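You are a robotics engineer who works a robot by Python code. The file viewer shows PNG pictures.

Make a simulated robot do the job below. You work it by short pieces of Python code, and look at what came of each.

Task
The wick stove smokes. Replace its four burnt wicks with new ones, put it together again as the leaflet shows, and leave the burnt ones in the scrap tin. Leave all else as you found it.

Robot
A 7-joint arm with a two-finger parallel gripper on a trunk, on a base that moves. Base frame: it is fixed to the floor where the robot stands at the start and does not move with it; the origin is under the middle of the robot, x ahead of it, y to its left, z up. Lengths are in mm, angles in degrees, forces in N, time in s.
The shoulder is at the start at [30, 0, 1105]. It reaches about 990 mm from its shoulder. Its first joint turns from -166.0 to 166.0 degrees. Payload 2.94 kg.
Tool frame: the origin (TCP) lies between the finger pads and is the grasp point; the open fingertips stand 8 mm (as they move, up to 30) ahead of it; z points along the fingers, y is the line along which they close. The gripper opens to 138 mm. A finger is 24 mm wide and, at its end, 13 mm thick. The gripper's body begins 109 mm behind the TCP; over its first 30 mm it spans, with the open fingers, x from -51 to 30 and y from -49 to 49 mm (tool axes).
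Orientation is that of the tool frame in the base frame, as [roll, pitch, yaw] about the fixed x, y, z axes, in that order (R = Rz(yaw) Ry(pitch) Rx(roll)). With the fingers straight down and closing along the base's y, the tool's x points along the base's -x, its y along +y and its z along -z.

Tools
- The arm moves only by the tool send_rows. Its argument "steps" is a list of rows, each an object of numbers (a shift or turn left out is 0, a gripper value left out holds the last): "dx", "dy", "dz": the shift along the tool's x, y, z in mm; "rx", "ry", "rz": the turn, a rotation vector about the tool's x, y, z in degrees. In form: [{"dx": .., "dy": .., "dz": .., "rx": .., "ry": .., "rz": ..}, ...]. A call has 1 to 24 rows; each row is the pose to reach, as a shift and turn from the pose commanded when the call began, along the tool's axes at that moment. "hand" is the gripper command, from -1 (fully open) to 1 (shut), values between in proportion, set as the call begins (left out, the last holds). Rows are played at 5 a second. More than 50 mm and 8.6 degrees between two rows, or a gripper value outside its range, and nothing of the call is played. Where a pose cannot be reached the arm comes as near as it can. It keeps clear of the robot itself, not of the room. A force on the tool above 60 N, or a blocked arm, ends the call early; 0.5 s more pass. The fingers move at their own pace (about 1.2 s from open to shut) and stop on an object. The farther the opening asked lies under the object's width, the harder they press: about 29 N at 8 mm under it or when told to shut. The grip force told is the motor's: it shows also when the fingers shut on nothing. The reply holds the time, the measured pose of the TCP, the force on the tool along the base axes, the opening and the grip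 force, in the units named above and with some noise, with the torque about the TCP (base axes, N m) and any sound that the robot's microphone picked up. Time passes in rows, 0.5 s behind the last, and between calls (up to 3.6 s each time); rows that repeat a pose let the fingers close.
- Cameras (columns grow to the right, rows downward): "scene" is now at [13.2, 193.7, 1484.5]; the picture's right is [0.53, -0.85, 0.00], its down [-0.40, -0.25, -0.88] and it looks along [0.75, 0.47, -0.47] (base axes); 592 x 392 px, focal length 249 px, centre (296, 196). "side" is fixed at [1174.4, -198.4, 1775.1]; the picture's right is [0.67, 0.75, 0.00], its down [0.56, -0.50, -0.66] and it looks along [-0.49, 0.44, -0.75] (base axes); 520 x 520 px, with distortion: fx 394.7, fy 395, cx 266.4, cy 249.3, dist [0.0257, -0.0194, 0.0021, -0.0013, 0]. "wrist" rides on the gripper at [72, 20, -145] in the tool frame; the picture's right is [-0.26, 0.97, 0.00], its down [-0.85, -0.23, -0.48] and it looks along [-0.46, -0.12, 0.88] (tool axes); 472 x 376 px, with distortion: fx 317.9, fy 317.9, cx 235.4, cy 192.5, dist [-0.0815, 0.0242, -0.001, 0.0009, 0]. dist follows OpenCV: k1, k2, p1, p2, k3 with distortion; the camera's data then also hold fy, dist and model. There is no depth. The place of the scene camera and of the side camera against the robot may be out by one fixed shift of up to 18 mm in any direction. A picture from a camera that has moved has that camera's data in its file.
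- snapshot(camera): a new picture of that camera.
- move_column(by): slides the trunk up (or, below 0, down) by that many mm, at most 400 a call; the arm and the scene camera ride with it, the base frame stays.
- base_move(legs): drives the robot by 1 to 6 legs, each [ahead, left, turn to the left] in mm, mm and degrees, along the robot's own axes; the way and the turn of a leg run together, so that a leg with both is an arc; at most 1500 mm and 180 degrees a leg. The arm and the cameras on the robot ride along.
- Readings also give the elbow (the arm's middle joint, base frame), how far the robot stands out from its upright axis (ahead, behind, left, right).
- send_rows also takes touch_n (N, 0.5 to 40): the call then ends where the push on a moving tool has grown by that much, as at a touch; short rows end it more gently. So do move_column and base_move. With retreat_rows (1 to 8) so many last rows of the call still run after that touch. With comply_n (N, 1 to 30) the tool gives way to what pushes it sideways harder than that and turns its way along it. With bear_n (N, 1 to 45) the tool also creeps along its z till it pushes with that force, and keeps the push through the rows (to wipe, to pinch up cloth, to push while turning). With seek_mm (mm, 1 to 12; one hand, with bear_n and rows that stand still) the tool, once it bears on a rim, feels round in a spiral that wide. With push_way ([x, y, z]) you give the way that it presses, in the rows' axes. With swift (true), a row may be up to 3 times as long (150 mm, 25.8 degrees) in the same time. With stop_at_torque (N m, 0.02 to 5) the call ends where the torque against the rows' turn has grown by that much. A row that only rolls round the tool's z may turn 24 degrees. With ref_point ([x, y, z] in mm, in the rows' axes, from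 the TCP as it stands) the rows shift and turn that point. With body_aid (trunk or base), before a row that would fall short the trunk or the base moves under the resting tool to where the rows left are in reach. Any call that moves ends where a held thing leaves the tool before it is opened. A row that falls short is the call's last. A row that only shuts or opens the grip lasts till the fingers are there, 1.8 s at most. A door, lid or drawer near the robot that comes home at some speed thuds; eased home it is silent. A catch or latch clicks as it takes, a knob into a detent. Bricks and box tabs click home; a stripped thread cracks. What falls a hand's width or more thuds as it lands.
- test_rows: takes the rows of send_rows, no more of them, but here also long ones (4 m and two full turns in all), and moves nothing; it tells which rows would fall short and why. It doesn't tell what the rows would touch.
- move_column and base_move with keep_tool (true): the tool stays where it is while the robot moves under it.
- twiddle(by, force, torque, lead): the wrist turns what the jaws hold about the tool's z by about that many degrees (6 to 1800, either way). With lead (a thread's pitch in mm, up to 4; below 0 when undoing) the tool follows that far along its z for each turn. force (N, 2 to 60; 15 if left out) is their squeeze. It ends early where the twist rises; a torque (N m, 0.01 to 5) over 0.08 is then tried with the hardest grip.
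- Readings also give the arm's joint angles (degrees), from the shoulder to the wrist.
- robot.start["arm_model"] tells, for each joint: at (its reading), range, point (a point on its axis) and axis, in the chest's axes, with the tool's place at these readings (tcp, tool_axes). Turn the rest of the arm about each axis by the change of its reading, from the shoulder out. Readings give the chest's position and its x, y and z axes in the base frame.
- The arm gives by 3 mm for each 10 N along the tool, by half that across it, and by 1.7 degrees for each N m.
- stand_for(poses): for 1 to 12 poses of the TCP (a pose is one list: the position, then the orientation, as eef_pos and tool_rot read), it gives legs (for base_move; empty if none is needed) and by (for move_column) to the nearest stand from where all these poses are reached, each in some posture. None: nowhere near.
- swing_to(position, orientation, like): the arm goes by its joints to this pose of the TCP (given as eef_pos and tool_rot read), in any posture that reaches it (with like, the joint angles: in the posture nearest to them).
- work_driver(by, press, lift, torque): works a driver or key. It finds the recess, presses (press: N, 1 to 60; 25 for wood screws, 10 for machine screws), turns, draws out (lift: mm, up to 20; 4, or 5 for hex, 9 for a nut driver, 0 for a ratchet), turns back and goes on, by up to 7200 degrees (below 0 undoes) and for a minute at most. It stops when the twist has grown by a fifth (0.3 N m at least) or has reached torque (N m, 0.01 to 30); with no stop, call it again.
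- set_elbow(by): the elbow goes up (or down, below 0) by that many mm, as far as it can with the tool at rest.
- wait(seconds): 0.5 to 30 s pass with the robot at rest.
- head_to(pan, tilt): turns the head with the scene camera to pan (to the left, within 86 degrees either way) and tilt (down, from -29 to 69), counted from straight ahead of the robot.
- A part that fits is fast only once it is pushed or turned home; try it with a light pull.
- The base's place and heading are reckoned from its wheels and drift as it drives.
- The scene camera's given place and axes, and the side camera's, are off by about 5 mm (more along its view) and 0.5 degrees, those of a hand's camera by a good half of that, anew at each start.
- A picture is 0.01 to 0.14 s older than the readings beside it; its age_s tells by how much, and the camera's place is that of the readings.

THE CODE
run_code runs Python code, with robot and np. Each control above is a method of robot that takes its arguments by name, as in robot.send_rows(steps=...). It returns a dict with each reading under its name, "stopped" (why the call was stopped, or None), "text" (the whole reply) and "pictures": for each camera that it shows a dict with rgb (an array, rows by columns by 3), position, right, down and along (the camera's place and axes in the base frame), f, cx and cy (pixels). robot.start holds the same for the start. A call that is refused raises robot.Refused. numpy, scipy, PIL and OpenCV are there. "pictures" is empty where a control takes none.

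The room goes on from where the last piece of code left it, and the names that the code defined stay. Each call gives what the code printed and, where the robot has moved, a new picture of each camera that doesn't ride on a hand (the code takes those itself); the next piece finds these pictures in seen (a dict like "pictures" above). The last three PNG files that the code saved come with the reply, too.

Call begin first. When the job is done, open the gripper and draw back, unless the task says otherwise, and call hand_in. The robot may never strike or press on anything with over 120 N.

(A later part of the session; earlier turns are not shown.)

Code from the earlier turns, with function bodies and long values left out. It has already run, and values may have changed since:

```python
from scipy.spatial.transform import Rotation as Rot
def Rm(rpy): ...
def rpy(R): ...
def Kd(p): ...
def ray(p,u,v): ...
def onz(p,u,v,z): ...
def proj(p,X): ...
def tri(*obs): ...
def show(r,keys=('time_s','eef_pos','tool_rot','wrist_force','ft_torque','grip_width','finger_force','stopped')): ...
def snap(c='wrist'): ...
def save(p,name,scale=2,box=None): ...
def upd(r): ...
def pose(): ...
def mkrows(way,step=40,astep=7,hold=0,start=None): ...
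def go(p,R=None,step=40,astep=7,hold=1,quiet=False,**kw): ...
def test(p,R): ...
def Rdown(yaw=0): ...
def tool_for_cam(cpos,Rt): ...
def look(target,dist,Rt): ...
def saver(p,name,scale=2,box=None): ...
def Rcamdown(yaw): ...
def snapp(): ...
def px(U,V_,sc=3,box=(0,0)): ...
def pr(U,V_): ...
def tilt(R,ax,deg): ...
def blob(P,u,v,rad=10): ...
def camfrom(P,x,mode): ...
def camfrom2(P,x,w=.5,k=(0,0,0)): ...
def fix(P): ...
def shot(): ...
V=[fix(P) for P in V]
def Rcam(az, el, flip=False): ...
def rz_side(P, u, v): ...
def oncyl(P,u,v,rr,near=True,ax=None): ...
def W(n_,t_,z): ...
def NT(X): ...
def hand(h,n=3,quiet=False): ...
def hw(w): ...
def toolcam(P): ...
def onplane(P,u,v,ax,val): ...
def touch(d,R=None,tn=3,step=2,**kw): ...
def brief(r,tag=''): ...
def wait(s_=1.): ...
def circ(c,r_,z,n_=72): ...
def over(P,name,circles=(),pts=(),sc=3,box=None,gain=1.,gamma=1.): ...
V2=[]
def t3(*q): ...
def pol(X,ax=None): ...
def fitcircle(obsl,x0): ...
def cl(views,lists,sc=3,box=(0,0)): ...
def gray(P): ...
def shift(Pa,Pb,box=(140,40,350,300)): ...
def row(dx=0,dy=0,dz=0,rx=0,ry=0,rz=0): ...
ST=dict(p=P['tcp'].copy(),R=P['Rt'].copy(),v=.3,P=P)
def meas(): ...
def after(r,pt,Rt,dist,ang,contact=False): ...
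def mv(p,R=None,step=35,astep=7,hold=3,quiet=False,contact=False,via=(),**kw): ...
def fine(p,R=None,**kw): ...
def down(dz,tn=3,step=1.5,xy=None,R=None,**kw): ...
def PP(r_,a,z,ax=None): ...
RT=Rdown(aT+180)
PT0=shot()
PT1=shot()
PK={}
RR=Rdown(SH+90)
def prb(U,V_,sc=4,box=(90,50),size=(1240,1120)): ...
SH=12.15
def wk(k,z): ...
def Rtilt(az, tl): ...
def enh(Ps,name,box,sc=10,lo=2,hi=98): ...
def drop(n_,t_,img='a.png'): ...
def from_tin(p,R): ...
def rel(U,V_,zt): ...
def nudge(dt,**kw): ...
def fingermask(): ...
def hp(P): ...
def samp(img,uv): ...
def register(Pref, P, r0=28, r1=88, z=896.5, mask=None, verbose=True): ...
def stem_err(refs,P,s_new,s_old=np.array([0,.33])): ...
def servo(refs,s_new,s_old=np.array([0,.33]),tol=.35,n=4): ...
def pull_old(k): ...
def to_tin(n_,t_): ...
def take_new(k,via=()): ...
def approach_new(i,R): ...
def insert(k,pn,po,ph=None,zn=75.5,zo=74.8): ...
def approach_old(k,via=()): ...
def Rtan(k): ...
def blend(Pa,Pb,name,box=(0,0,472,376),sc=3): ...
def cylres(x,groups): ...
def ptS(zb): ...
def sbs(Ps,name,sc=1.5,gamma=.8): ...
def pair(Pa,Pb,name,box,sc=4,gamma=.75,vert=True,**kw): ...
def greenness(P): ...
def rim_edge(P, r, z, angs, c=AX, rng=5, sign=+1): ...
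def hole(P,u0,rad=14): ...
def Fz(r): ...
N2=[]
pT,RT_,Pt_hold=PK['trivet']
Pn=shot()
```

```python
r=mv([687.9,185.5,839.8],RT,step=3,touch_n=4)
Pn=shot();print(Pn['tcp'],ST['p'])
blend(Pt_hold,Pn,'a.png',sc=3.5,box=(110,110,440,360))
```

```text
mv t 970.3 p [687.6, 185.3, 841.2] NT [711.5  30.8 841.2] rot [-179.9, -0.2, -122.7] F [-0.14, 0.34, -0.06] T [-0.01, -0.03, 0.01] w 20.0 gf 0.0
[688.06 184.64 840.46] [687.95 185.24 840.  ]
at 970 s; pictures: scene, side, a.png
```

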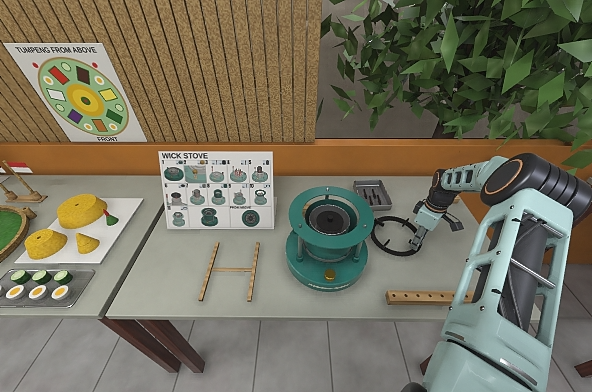

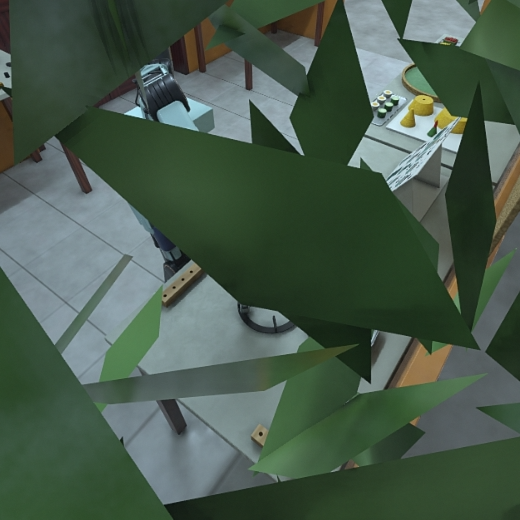

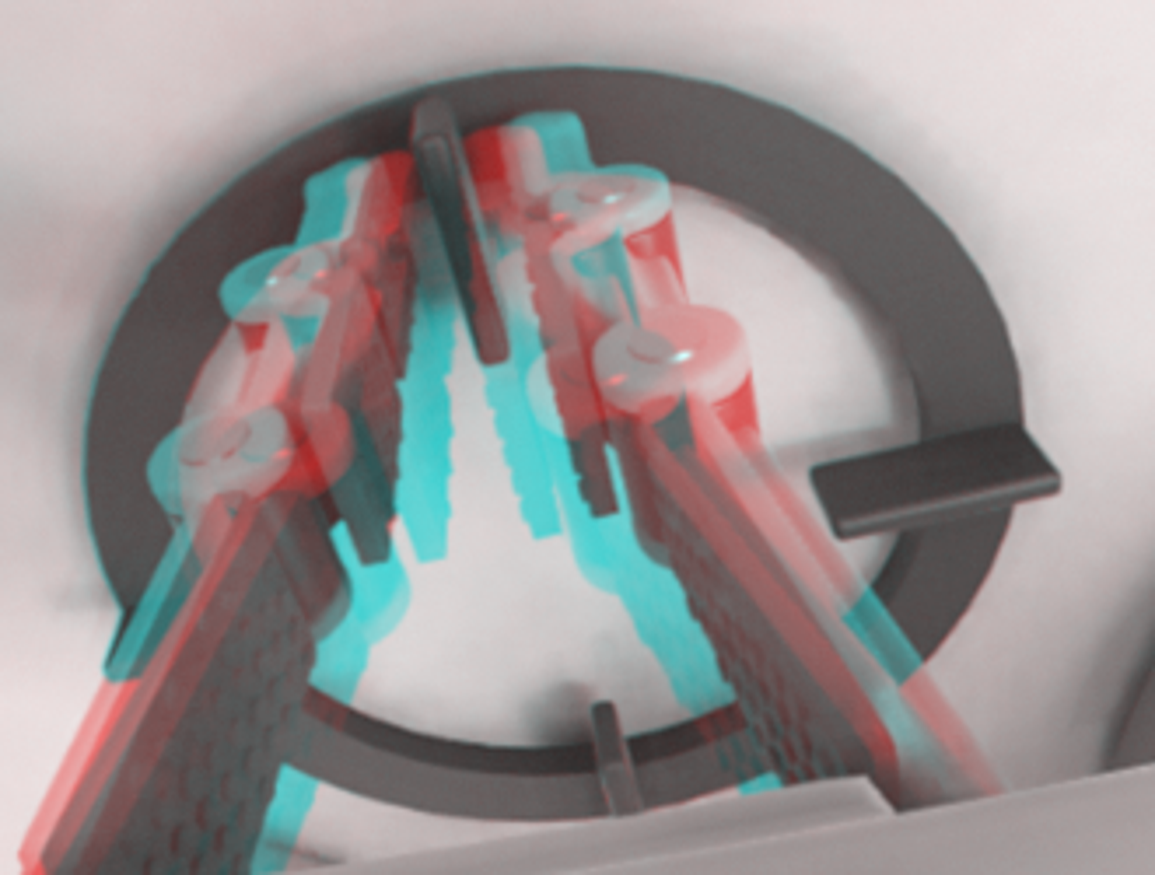

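```python
r=mv(ST['p']+[0,0,-0.6],RT,step=.5,contact=True,quiet=True)
r=hand(1,n=6)
r=mv(ST['p']+[0,0,25],RT,step=4,contact=True)
r=wait(.8)
Ph=shot()
blend(PT1,Ph,'a.png',sc=3.5,box=(110,110,440,360))
print(PT0['tcp'],PT0['pose'][0],Rot.from_matrix(PT0['pose'][1]).as_euler('xyz',degrees=True));print(PT1['tcp'],PT1['pose'][0],Rot.from_matrix(PT1['pose'][1]).as_euler('xyz',degrees=True))
```

```text
hand t 973.6 p [687.5, 185.2, 841.2] NT [711.3  30.8 841.2] rot [-179.9, 0.5, -122.6] F [-0.23, 0.07, -0.03] T [0.02, 0.0, 0.01] w 6.0 gf 28.6
mv t 975.7 p [687.1, 185.9, 865.6] NT [711.1  31.5 865.6] rot [180.0, 0.0, -122.8] F [-0.2, 0.16, -3.22] T [-0.2, 0.11, -0.03] w 6.0 gf 28.5
wait t 976.5 p [687.1, 185.9, 865.5] NT [711.1  31.5 865.5] rot [180.0, 0.0, -122.8] F [-0.13, 0.01, -2.72] T [-0.16, 0.11, 0.04] w 6.0 gf 28.4
[ 542.76  436.79 1052.64] [ 542.7  436.8 1052.4] [-179.9   -0.1 -122.9]
[ 541.88  436.39 1073.18] [ 541.3  437.2 1072.9] [-179.9   -0.2 -122.8]
at 977 s; pictures: scene, side, a.png
```

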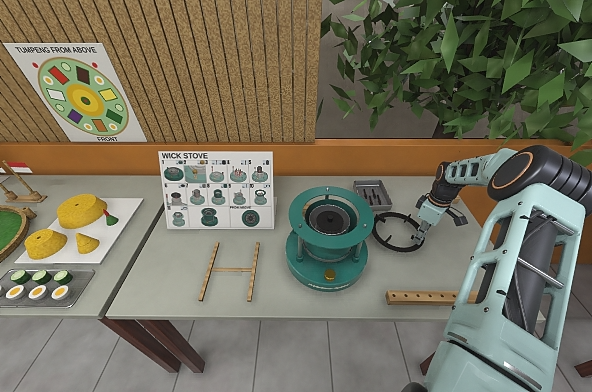

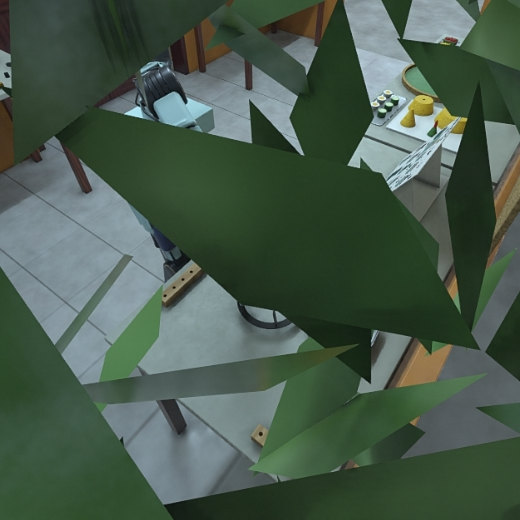

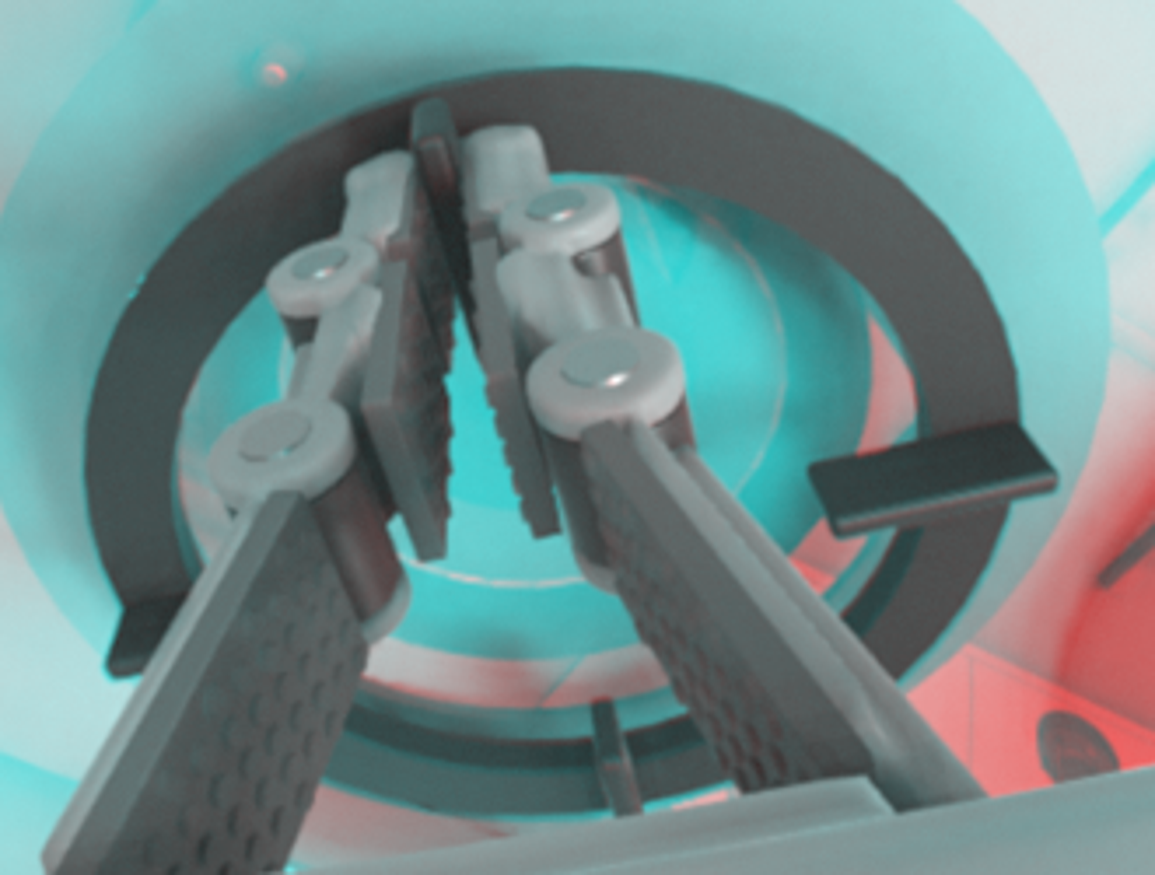

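```python
r=mv([pT[0],pT[1],1112],RT,step=22)
r=mv([542.6,436.7,1110],RT,step=20)
r=fine([542.6,436.7,1073.2],RT,step=6)
Pn=shot()
blend(PT1,Pn,'a.png',sc=3,box=(70,30,460,370))
```

```text
mv t 979.6 p [688.3, 184.9, 1113.5] NT [ 712.1   30.3 1113.5] rot [180.0, -0.1, -122.6] F [0.04, 0.25, -2.45] T [-0.2, 0.1, -0.05] w 6.0 gf 28.7
mv t 983.4 p [542.8, 437.2, 1109.4] NT [ 625.1  308.3 1109.4] rot [-179.9, 0.1, -122.6] F [-0.16, 0.13, -3.0] T [-0.18, 0.12, 0.02] w 6.0 gf 28.5
fine t 986.4 p [542.3, 436.6, 1073.4] NT [ 624.5  307.8 1073.4] rot [180.0, -0.1, -123.1] F [0.43, -0.29, -3.05] T [-0.22, 0.1, 0.05] w 6.0 gf 28.3
     est [ 542.65  436.48 1073.07] blend [ 542.73  436.06 1072.83]
at 986 s; pictures: scene, side, a.png
```

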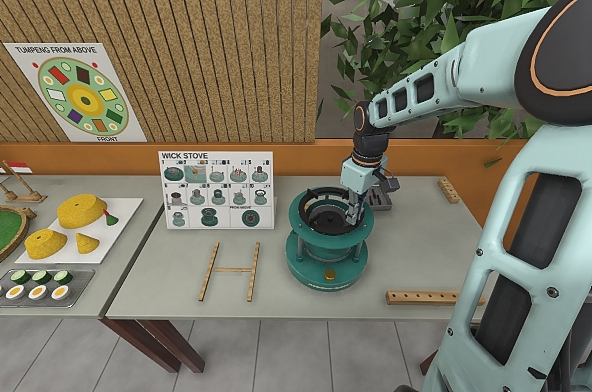

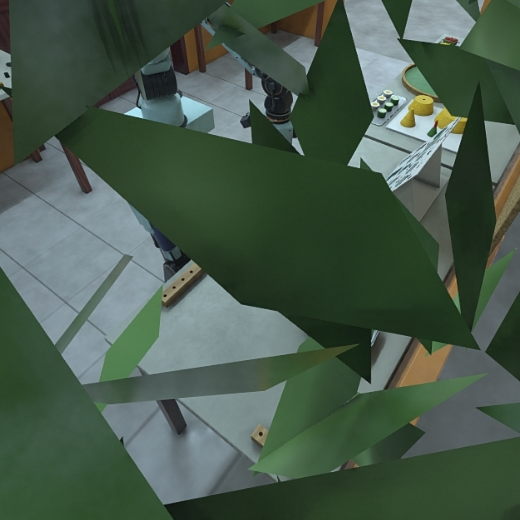

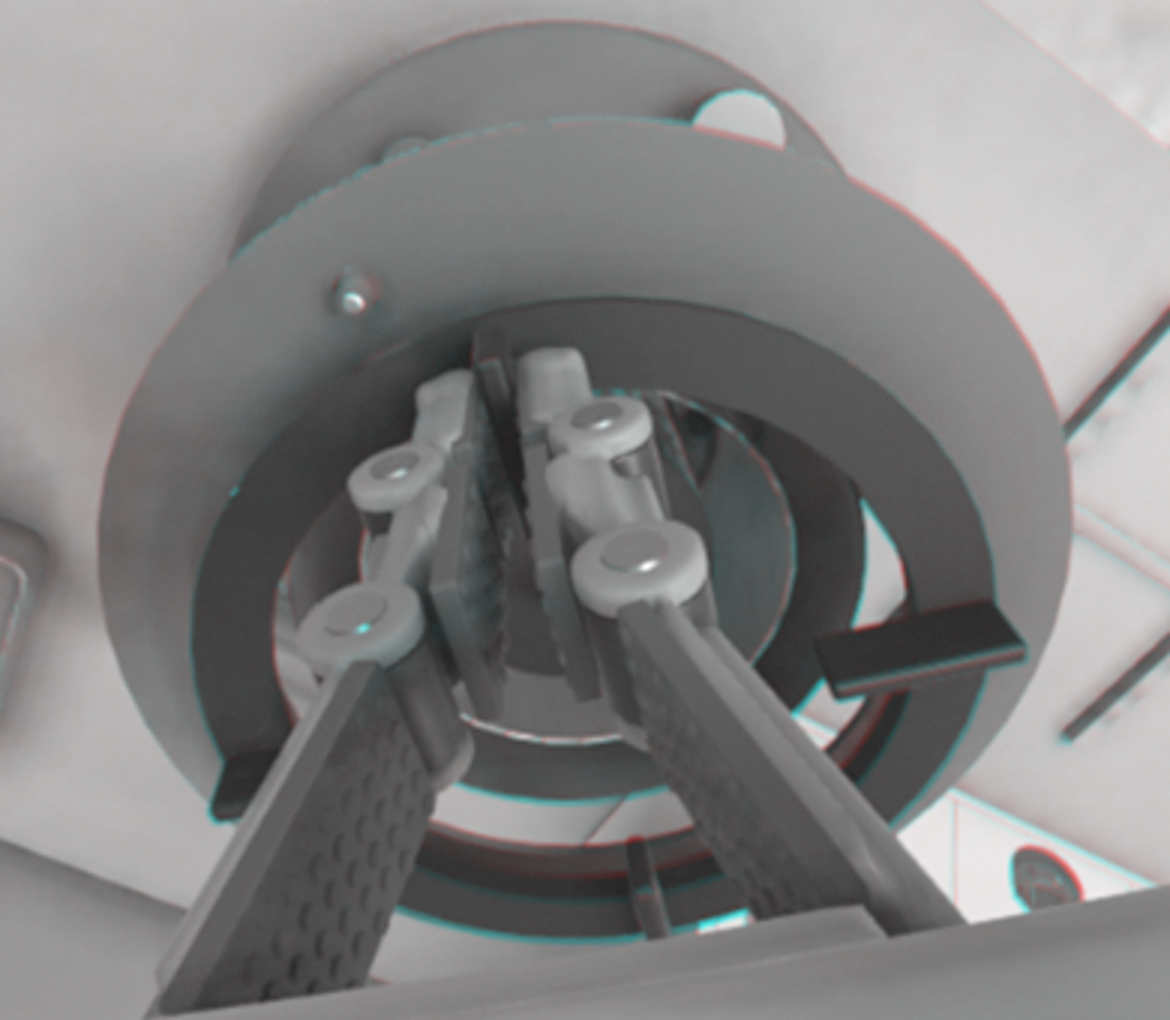

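```python
r=mv([542.7,436.8,1064],RT,step=2,touch_n=3)
if not r['stopped']:
    r=mv([542.7,436.8,1054],RT,step=.8,touch_n=2.5,contact=True)
r=wait(.8)
Pn=shot();print(Pn['tcp'],ST['p'])
blend(PT0,Pn,'a.png',sc=3,box=(70,30,460,370))
```

```text
mv t 988.2 p [541.9, 436.3, 1064.8] NT [ 624.   307.6 1064.8] rot [180.0, -0.1, -123.1] F [0.3, -0.01, -2.66] T [-0.2, 0.1, 0.01] w 6.0 gf 29.0
mv t 991.6 p [542.1, 437.0, 1055.0] NT [ 624.4  308.2 1055. ] rot [-179.9, 0.4, -122.6] F [-0.17, -0.19, -1.14] T [0.03, -0.04, 0.02] w 6.0 gf 28.4
wait t 992.4 p [542.1, 437.0, 1055.0] NT [ 624.4  308.2 1055. ] rot [-179.9, 0.4, -122.6] F [-0.42, -0.19, -1.26] T [0.08, -0.02, 0.03] w 6.0 gf 28.6
[ 542.51  437.02 1054.93] [ 542.7  436.8 1054. ]
at 992 s; pictures: scene, side, a.png
```

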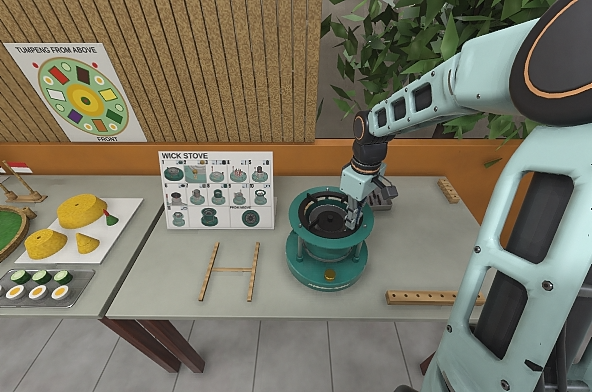

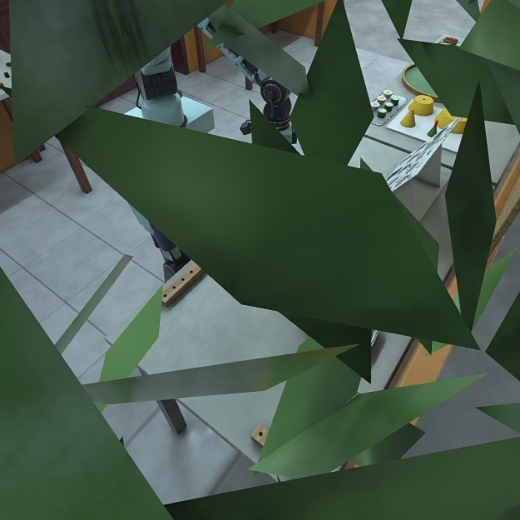

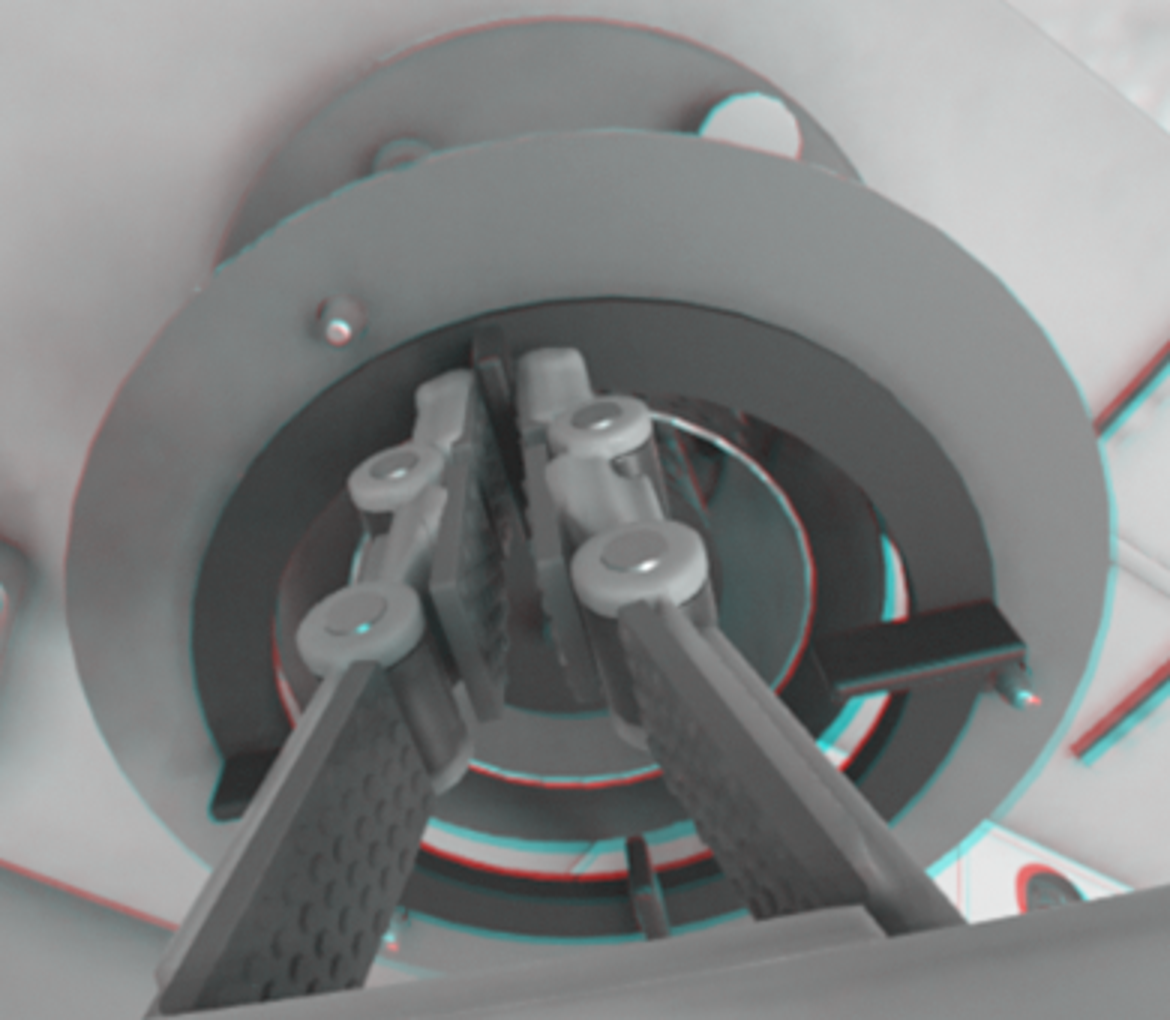

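```python
for i in range(3):
    r=mv(ST['p']+[0,0,-0.8],RT,step=.4,touch_n=3,contact=True)
    r=wait(.7)
    if Fz(r)[2]>-0.3: break
Pn=shot();print(Pn['tcp'],ST['p'])
blend(PT0,Pn,'a.png',sc=3,box=(70,30,460,370))
```

```text
mv t 993.6 p [541.9, 437.3, 1054.9] NT [ 624.2  308.6 1054.9] rot [-179.9, 0.5, -122.7] F [-0.49, -2.16, -0.27] T [0.08, -0.11, -0.04] w 6.0 gf 28.6
wait t 994.3 p [541.8, 437.5, 1054.9] NT [ 624.2  308.8 1054.9] rot [-179.9, 0.5, -122.7] F [-0.55, -2.26, -0.56] T [0.05, -0.07, -0.04] w 6.0 gf 28.6
mv t 996.0 p [541.8, 437.4, 1054.9] NT [ 624.2  308.7 1054.9] rot [-179.9, 0.5, -122.7] F [-0.18, -1.07, 1.81] T [-0.01, -0.01, -0.02] w 6.0 gf 28.1
   > stopped in row 5: the force on the tool changed by as much as was asked; the commanded pose now lies on the row's line, as far along as the tool got
wait t 996.7 p [541.9, 437.4, 1055.0] NT [ 624.3  308.7 1055. ] rot [-179.9, 0.5, -122.6] F [-0.03, 0.02, -2.01] T [-0.05, 0.04, 0.01] w 6.0 gf 28.6
mv t 997.8 p [541.9, 437.3, 1054.7] NT [ 624.2  308.6 1054.7] rot [-179.9, 0.6, -122.6] F [-0.23, -0.37, -0.21] T [0.0, 0.02, 0.04] w 6.0 gf 29.1
wait t 998.5 p [541.9, 437.3, 1054.7] NT [ 624.2  308.6 1054.7] rot [-179.8, 0.5, -122.8] F [-0.04, -0.2, -0.33] T [0.01, 0.02, 0.02] w 6.0 gf 28.6
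[ 542.33  437.32 1054.64] [ 542.22  437.43 1054.04]
at 999 s; pictures: scene, side, a.png
```

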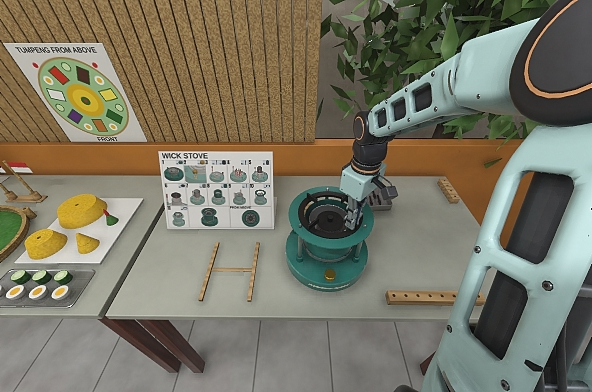

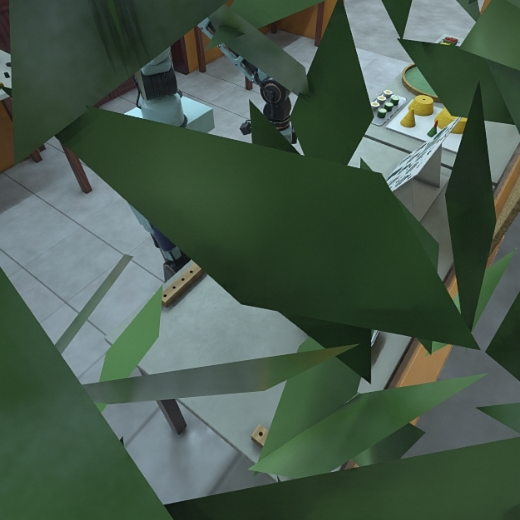

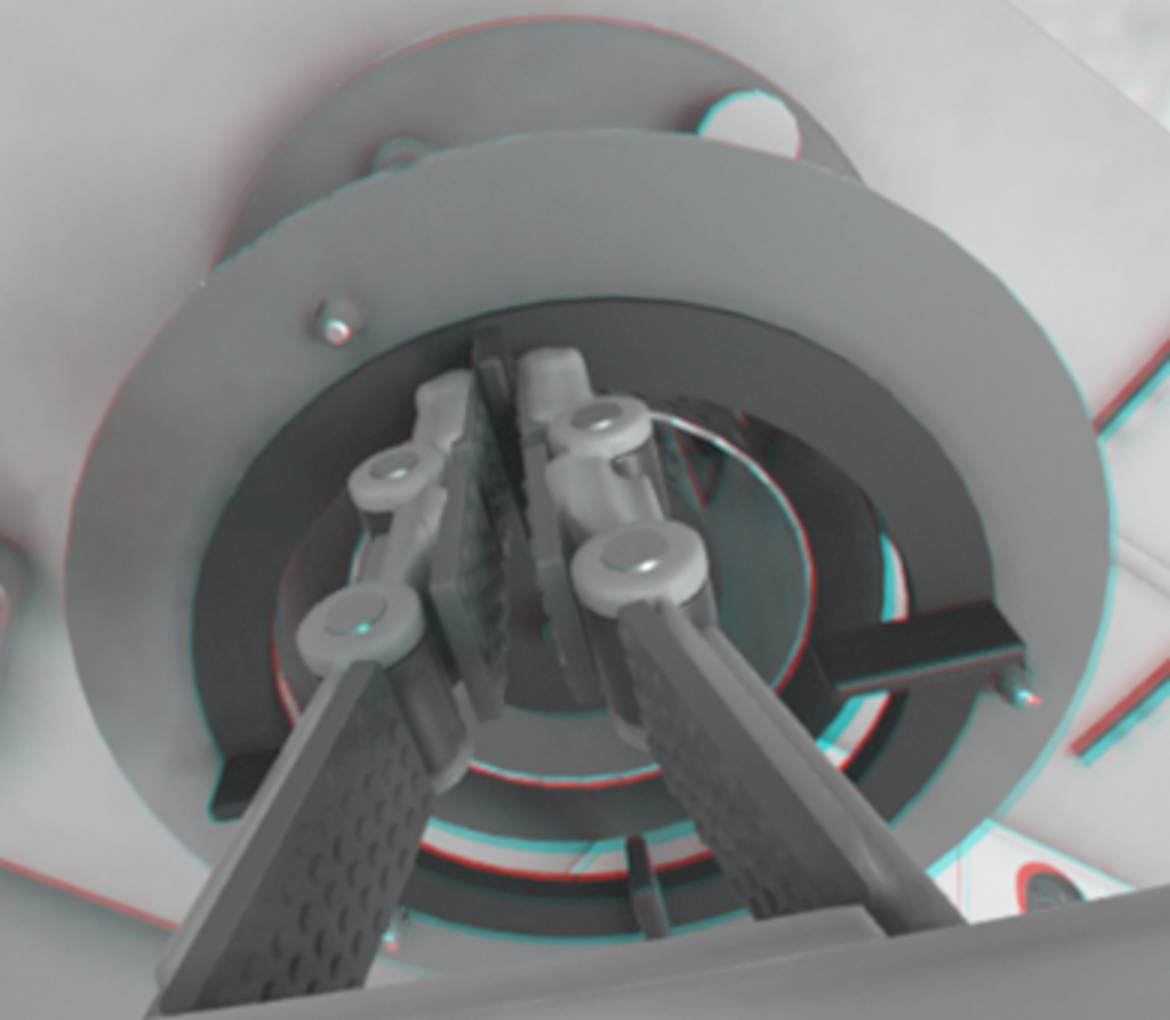

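```python
r=hand(hw(18),n=5)
r=mv(ST['p']+[0,0,28],RT,step=4,touch_n=4,contact=True)
r=mv([ST['p'][0],ST['p'][1],1114],RT,step=15)
r=hand(-1,n=6)
F2=[]
for Pr in (V2[2],V2[1],V2[0]):
    r=fine(Pr['tcp'],Pr['Rt'])
    F2.append(shot())
blend(V2[2],F2[0],'a.png',sc=3,box=(70,10,420,330))
blend(V2[1],F2[1],'b.png',sc=3,box=(70,10,420,330))
blend(V2[0],F2[2],'c.png',sc=3,box=(70,10,420,330))
```

```text
hand t 999.9 p [542.3, 436.5, 1053.4] NT [ 624.5  307.7 1053.4] rot [-179.9, 0.0, -122.7] F [0.1, 0.14, 0.28] T [0.01, -0.01, 0.01] w 18.0 gf 0.0
mv t 1002.1 p [541.3, 438.1, 1079.6] NT [ 623.8  309.5 1079.6] rot [-179.9, 0.0, -122.7] F [0.0, -0.03, 0.0] T [0.01, 0.03, -0.03] w 18.0 gf 0.0
mv t 1003.4 p [541.9, 439.4, 1114.5] NT [ 624.7  310.6 1114.5] rot [-179.9, 0.0, -122.7] F [-0.24, 0.15, 0.63] T [-0.02, -0.04, -0.01] w 18.0 gf 0.0
hand t 1005.8 p [542.0, 439.4, 1114.4] NT [ 624.8  310.6 1114.4] rot [-179.9, 0.0, -122.7] F [0.09, 0.0, -0.11] T [-0.03, 0.02, -0.05] w 137.9 gf 0.1
fine t 1008.6 p [574.9, 446.5, 1111.9] NT [ 658.5  310.3 1111.9] rot [179.6, 0.3, -85.2] F [0.09, -0.22, 0.37] T [-0.03, 0.0, 0.02] w 137.9 gf 0.1
     est [ 575.38  446.73 1111.81] blend [ 574.63  446.44 1112.17]
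fine t 1012.2 p [534.0, 487.3, 1111.7] NT [ 627.4  359.1 1111.7] rot [180.0, 0.1, -152.1] F [0.02, -0.09, 0.14] T [-0.01, 0.02, 0.04] w 137.9 gf 0.0
     est [ 533.71  486.87 1111.4 ] blend [ 534.08  486.82 1111.07]
fine t 1016.0 p [555.4, 545.0, 1114.7] NT [ 660.9  410.7 1114.7] rot [-179.9, 0.3, 135.0] F [0.14, 0.0, 0.28] T [-0.02, 0.02, 0.0] w 137.9 gf 0.1
     est [ 554.94  544.04 1113.83] blend [ 555.12  544.08 1113.37]
at 1016 s; pictures: scene, side, a.png, b.png, c.png
```

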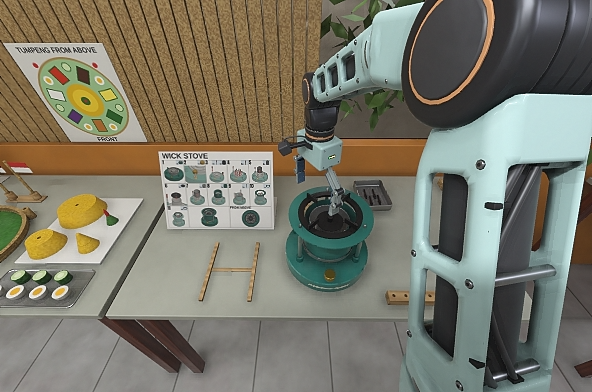

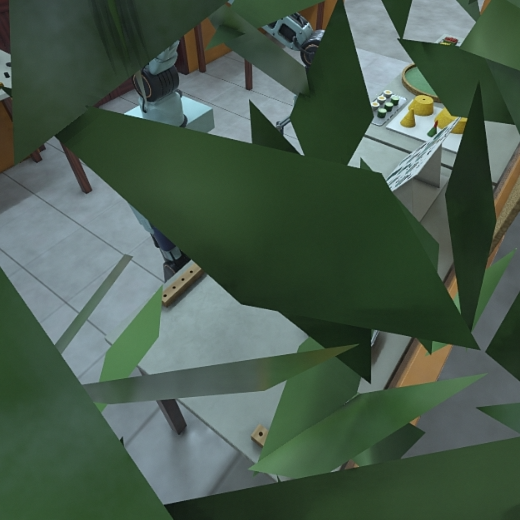

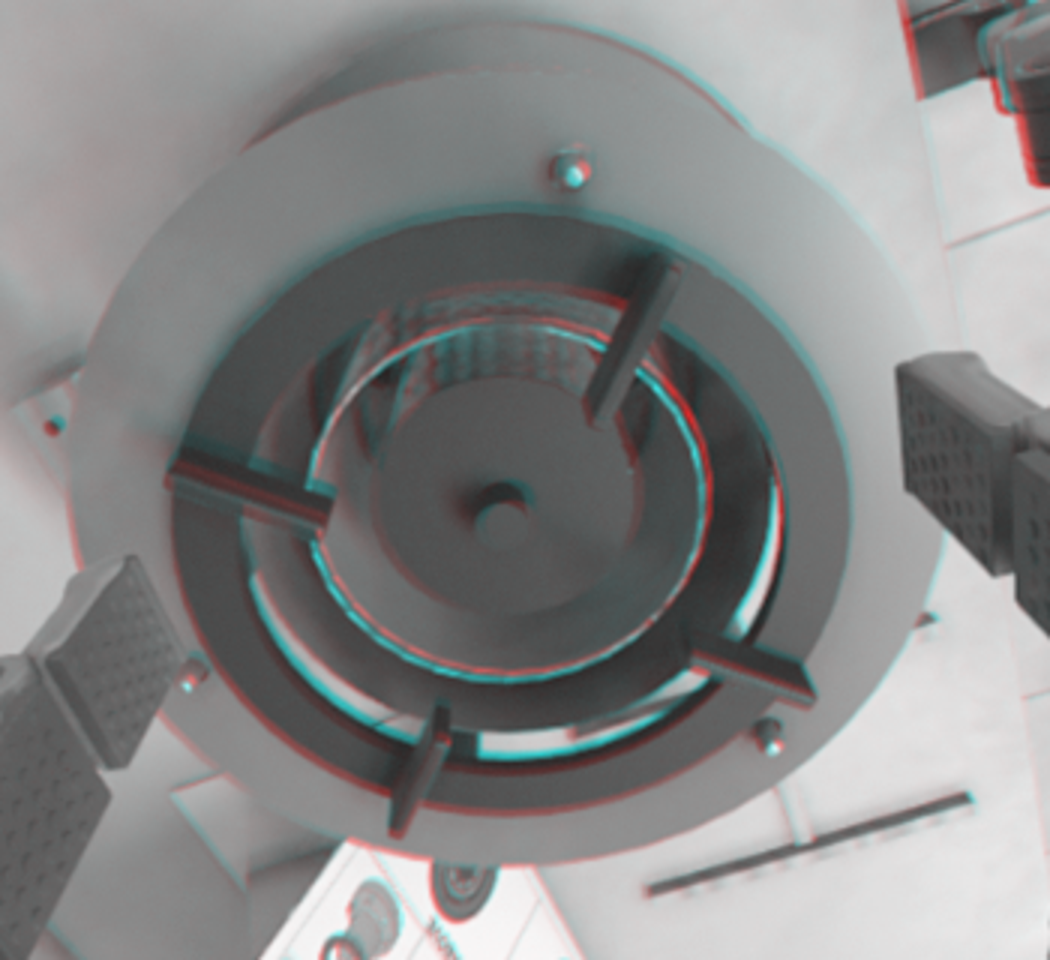

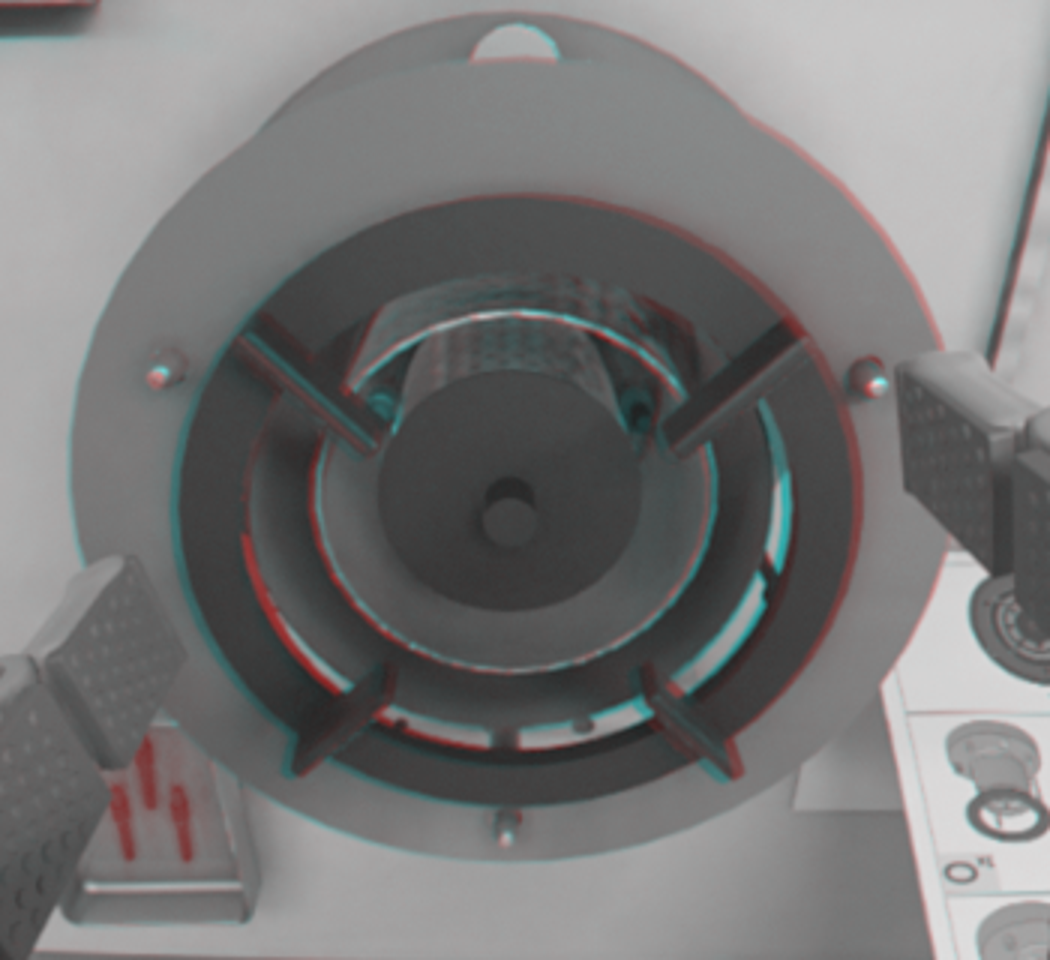

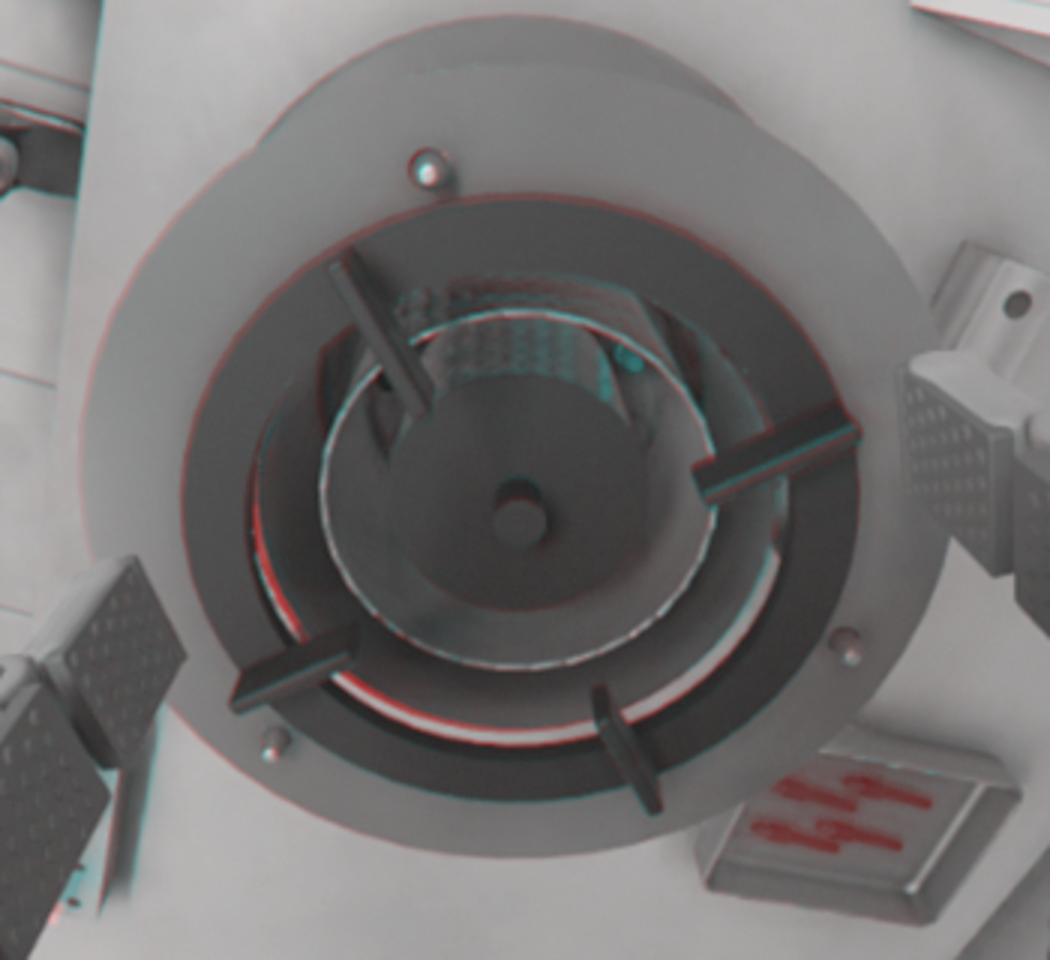

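```python
r=mv([540,470,1160],V2[1]['Rt'])
r=mv([506,348,1160],Rdown(85))
print(test(V[5]['tcp'],V[5]['Rt']))
r=mv([506,348,1130],V[5]['Rt'])
r=fine(V[5]['tcp'],V[5]['Rt'],step=15)
S5=shot()
r=fine(V[4]['tcp'],V[4]['Rt'],step=15)
S4=shot()
sbs([V[5],S5],'a.png');sbs([V[4],S4],'b.png')
blend(V[4],S4,'c.png',sc=2.5)
```

```text
mv t 1018.9 p [540.4, 468.9, 1160.2] NT [ 629.7  339.7 1160.2] rot [179.8, 0.5, -152.2] F [0.07, -0.39, 0.4] T [0.01, 0.0, 0.04] w 137.9 gf 0.0
mv t 1021.4 p [505.8, 349.3, 1160.7] NT [ 569.8  230.6 1160.7] rot [179.8, 0.0, -95.1] F [-0.09, 0.09, 0.17] T [0.01, 0.05, 0.03] w 137.9 gf 0.0
every row is in reach
{'stopped': None, 'text': 'every row is in reach', 'every row is in reach': '', 'pictures': {}}
mv t 1023.5 p [506.7, 347.7, 1128.4] NT [ 570.3  228.8 1128.4] rot [-164.3, 44.7, -96.2] F [0.05, 0.13, -0.08] T [0.04, 0.04, -0.01] w 137.9 gf 0.0
fine t 1025.4 p [505.7, 349.1, 1053.8] NT [ 569.7  230.4 1053.8] rot [-165.0, 44.7, -97.1] F [-0.03, 0.17, -0.23] T [-0.02, -0.01, -0.02] w 137.9 gf 0.2
     est [ 506.08  348.55 1053.5 ] blend [ 506.24  348.79 1054.03]
fine t 1028.4 p [524.4, 272.9, 989.7] NT [571.3 151.9 989.7] rot [-160.9, 51.0, -81.0] F [0.08, 0.05, -0.13] T [0.01, -0.02, -0.02] w 137.9 gf 0.0
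     est [523.91 271.93 989.31] blend [524.21 272.73 989.74]
at 1028 s; pictures: scene, side, a.png, b.png, c.png
```

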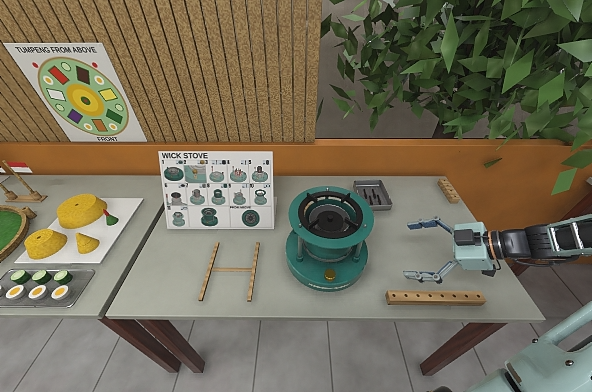

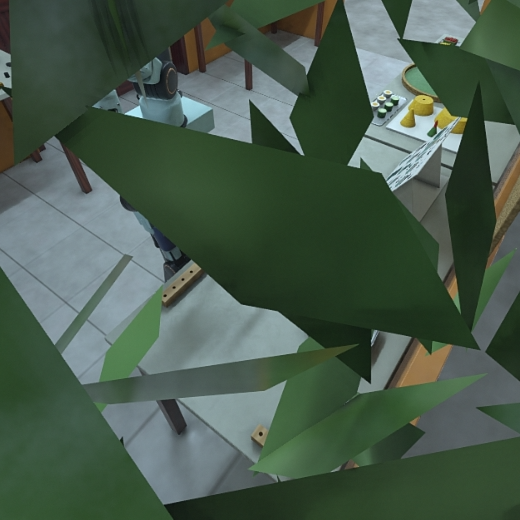

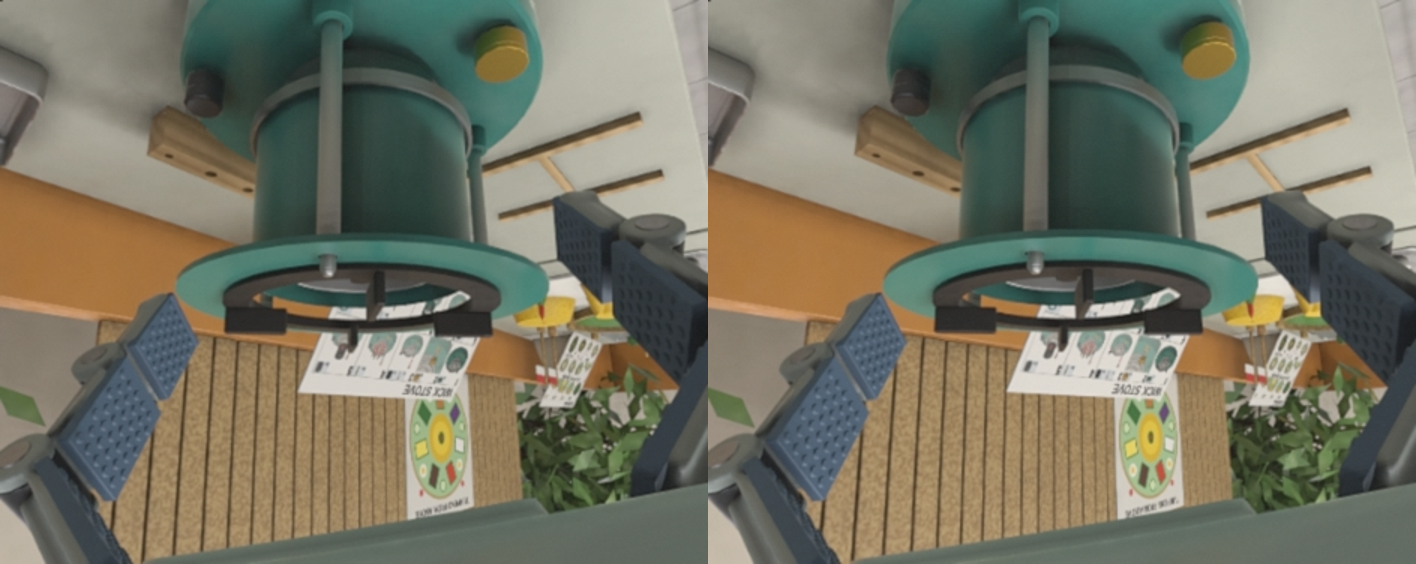

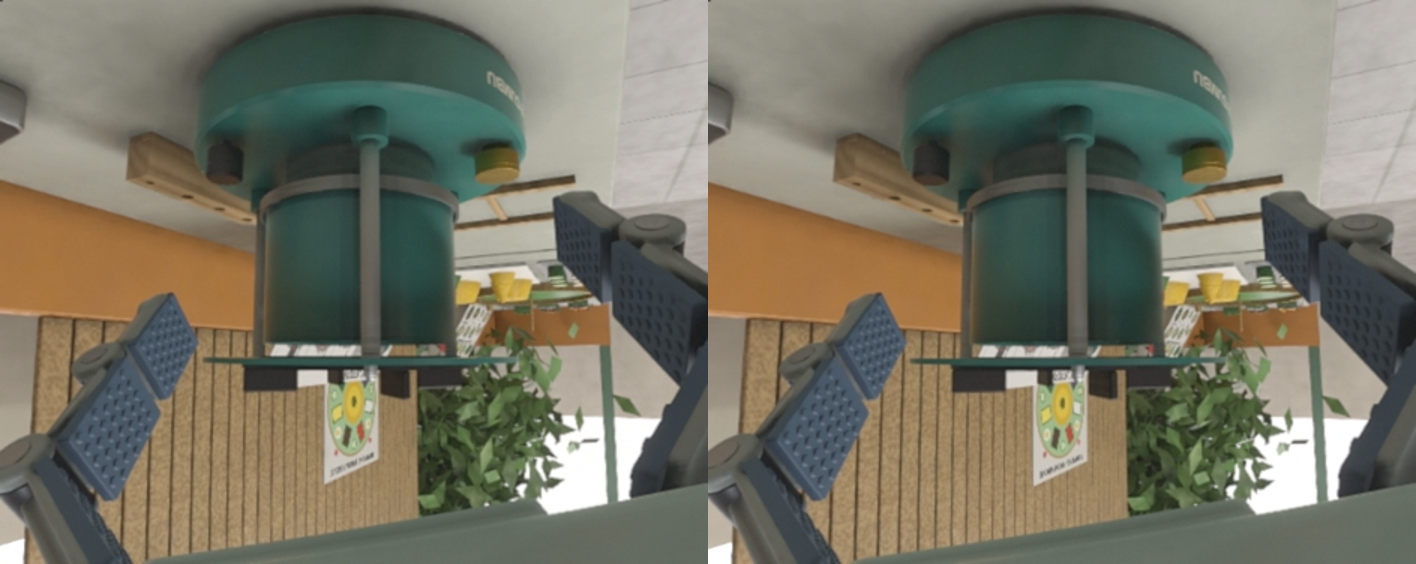

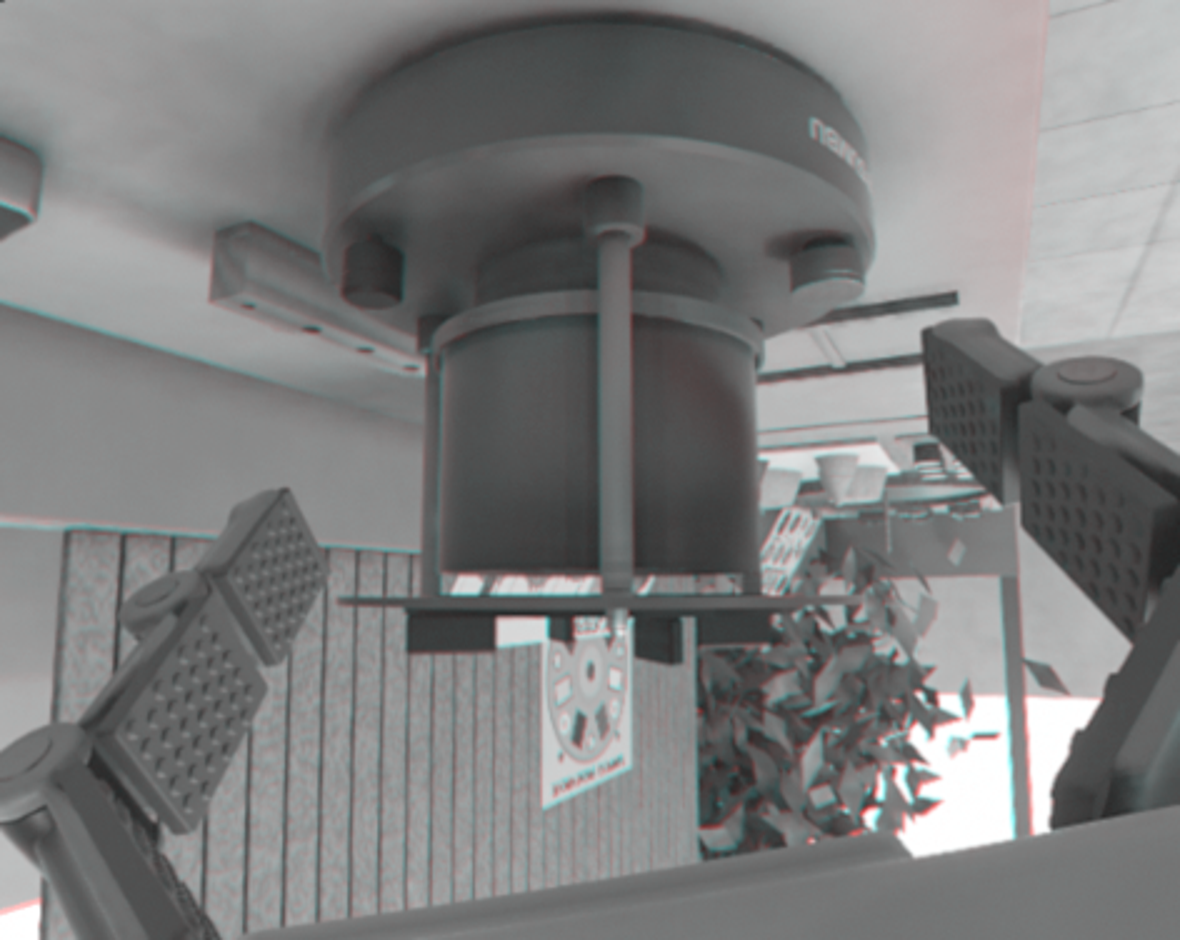

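```python
r=mv([520,272,1130],V[4]['Rt'])
r=mv([540,300,1160],Rdown(SH+15))
names=[k for k,v in globals().items() if isinstance(v,dict) and 'rgb' in v]
print(names)
names=[k for k,v in globals().items() if isinstance(v,list) and len(v) and isinstance(v[0],dict) and 'rgb' in v[0]]
print(names)
import os;print(sorted(os.listdir('.')))
P=shot();over(P,'a.png',sc=2.5,gamma=.85)
```

```text
mv t 1030.1 p [517.8, 271.9, 1129.3] NT [ 564.6  152.4 1129.3] rot [-160.1, 51.4, -80.0] F [-0.07, 0.16, 0.68] T [-0.01, 0.01, 0.01] w 137.9 gf 0.0
mv t 1033.2 p [539.3, 299.4, 1159.8] NT [ 591.6  174.5 1159.8] rot [180.0, 0.0, -152.9] F [0.16, 0.18, 0.42] T [-0.01, -0.02, -0.03] w 137.9 gf 0.1
['p', 'S0', 'W0', 'S1', 'P', 'T1', 'T2', 'TC', 'Pa', 'P0', 'PT0', 'PT1', 'PR0', 'PR1', 'PR2', 'PS1', 'PS2', 'PS3', 'PO1', 'PO2', 'PL1', 'PL2', 'PI0', 'PI1', 'PI2', 'PW0', 'PW1', 'PW2', 'PW3', 'PD', 'PN', 'Pr', 'Pn', 'PI3', 'PSa', 'PSb', 'Pb', 'Pc', 'Pr_hold', 'Po', 'Ph', 'Pt_hold', 'S5', 'S4']
['LW', 'V', 'C', 'FG', 'V2', 'V3', 'V4', 'V5', 'V6', 'Ps', 'Ps2', 'V7', 'L', 'N3', 'N2', 'F2']
['.link', '.mark', '.new', '.shown', 'a.png', 'b.png', 'b2.png', 'c.png', 'c2.png', 'now.json', 'pics', 'printed.txt', 'w.png']
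at 1033 s; pictures: scene, side, a.png
```

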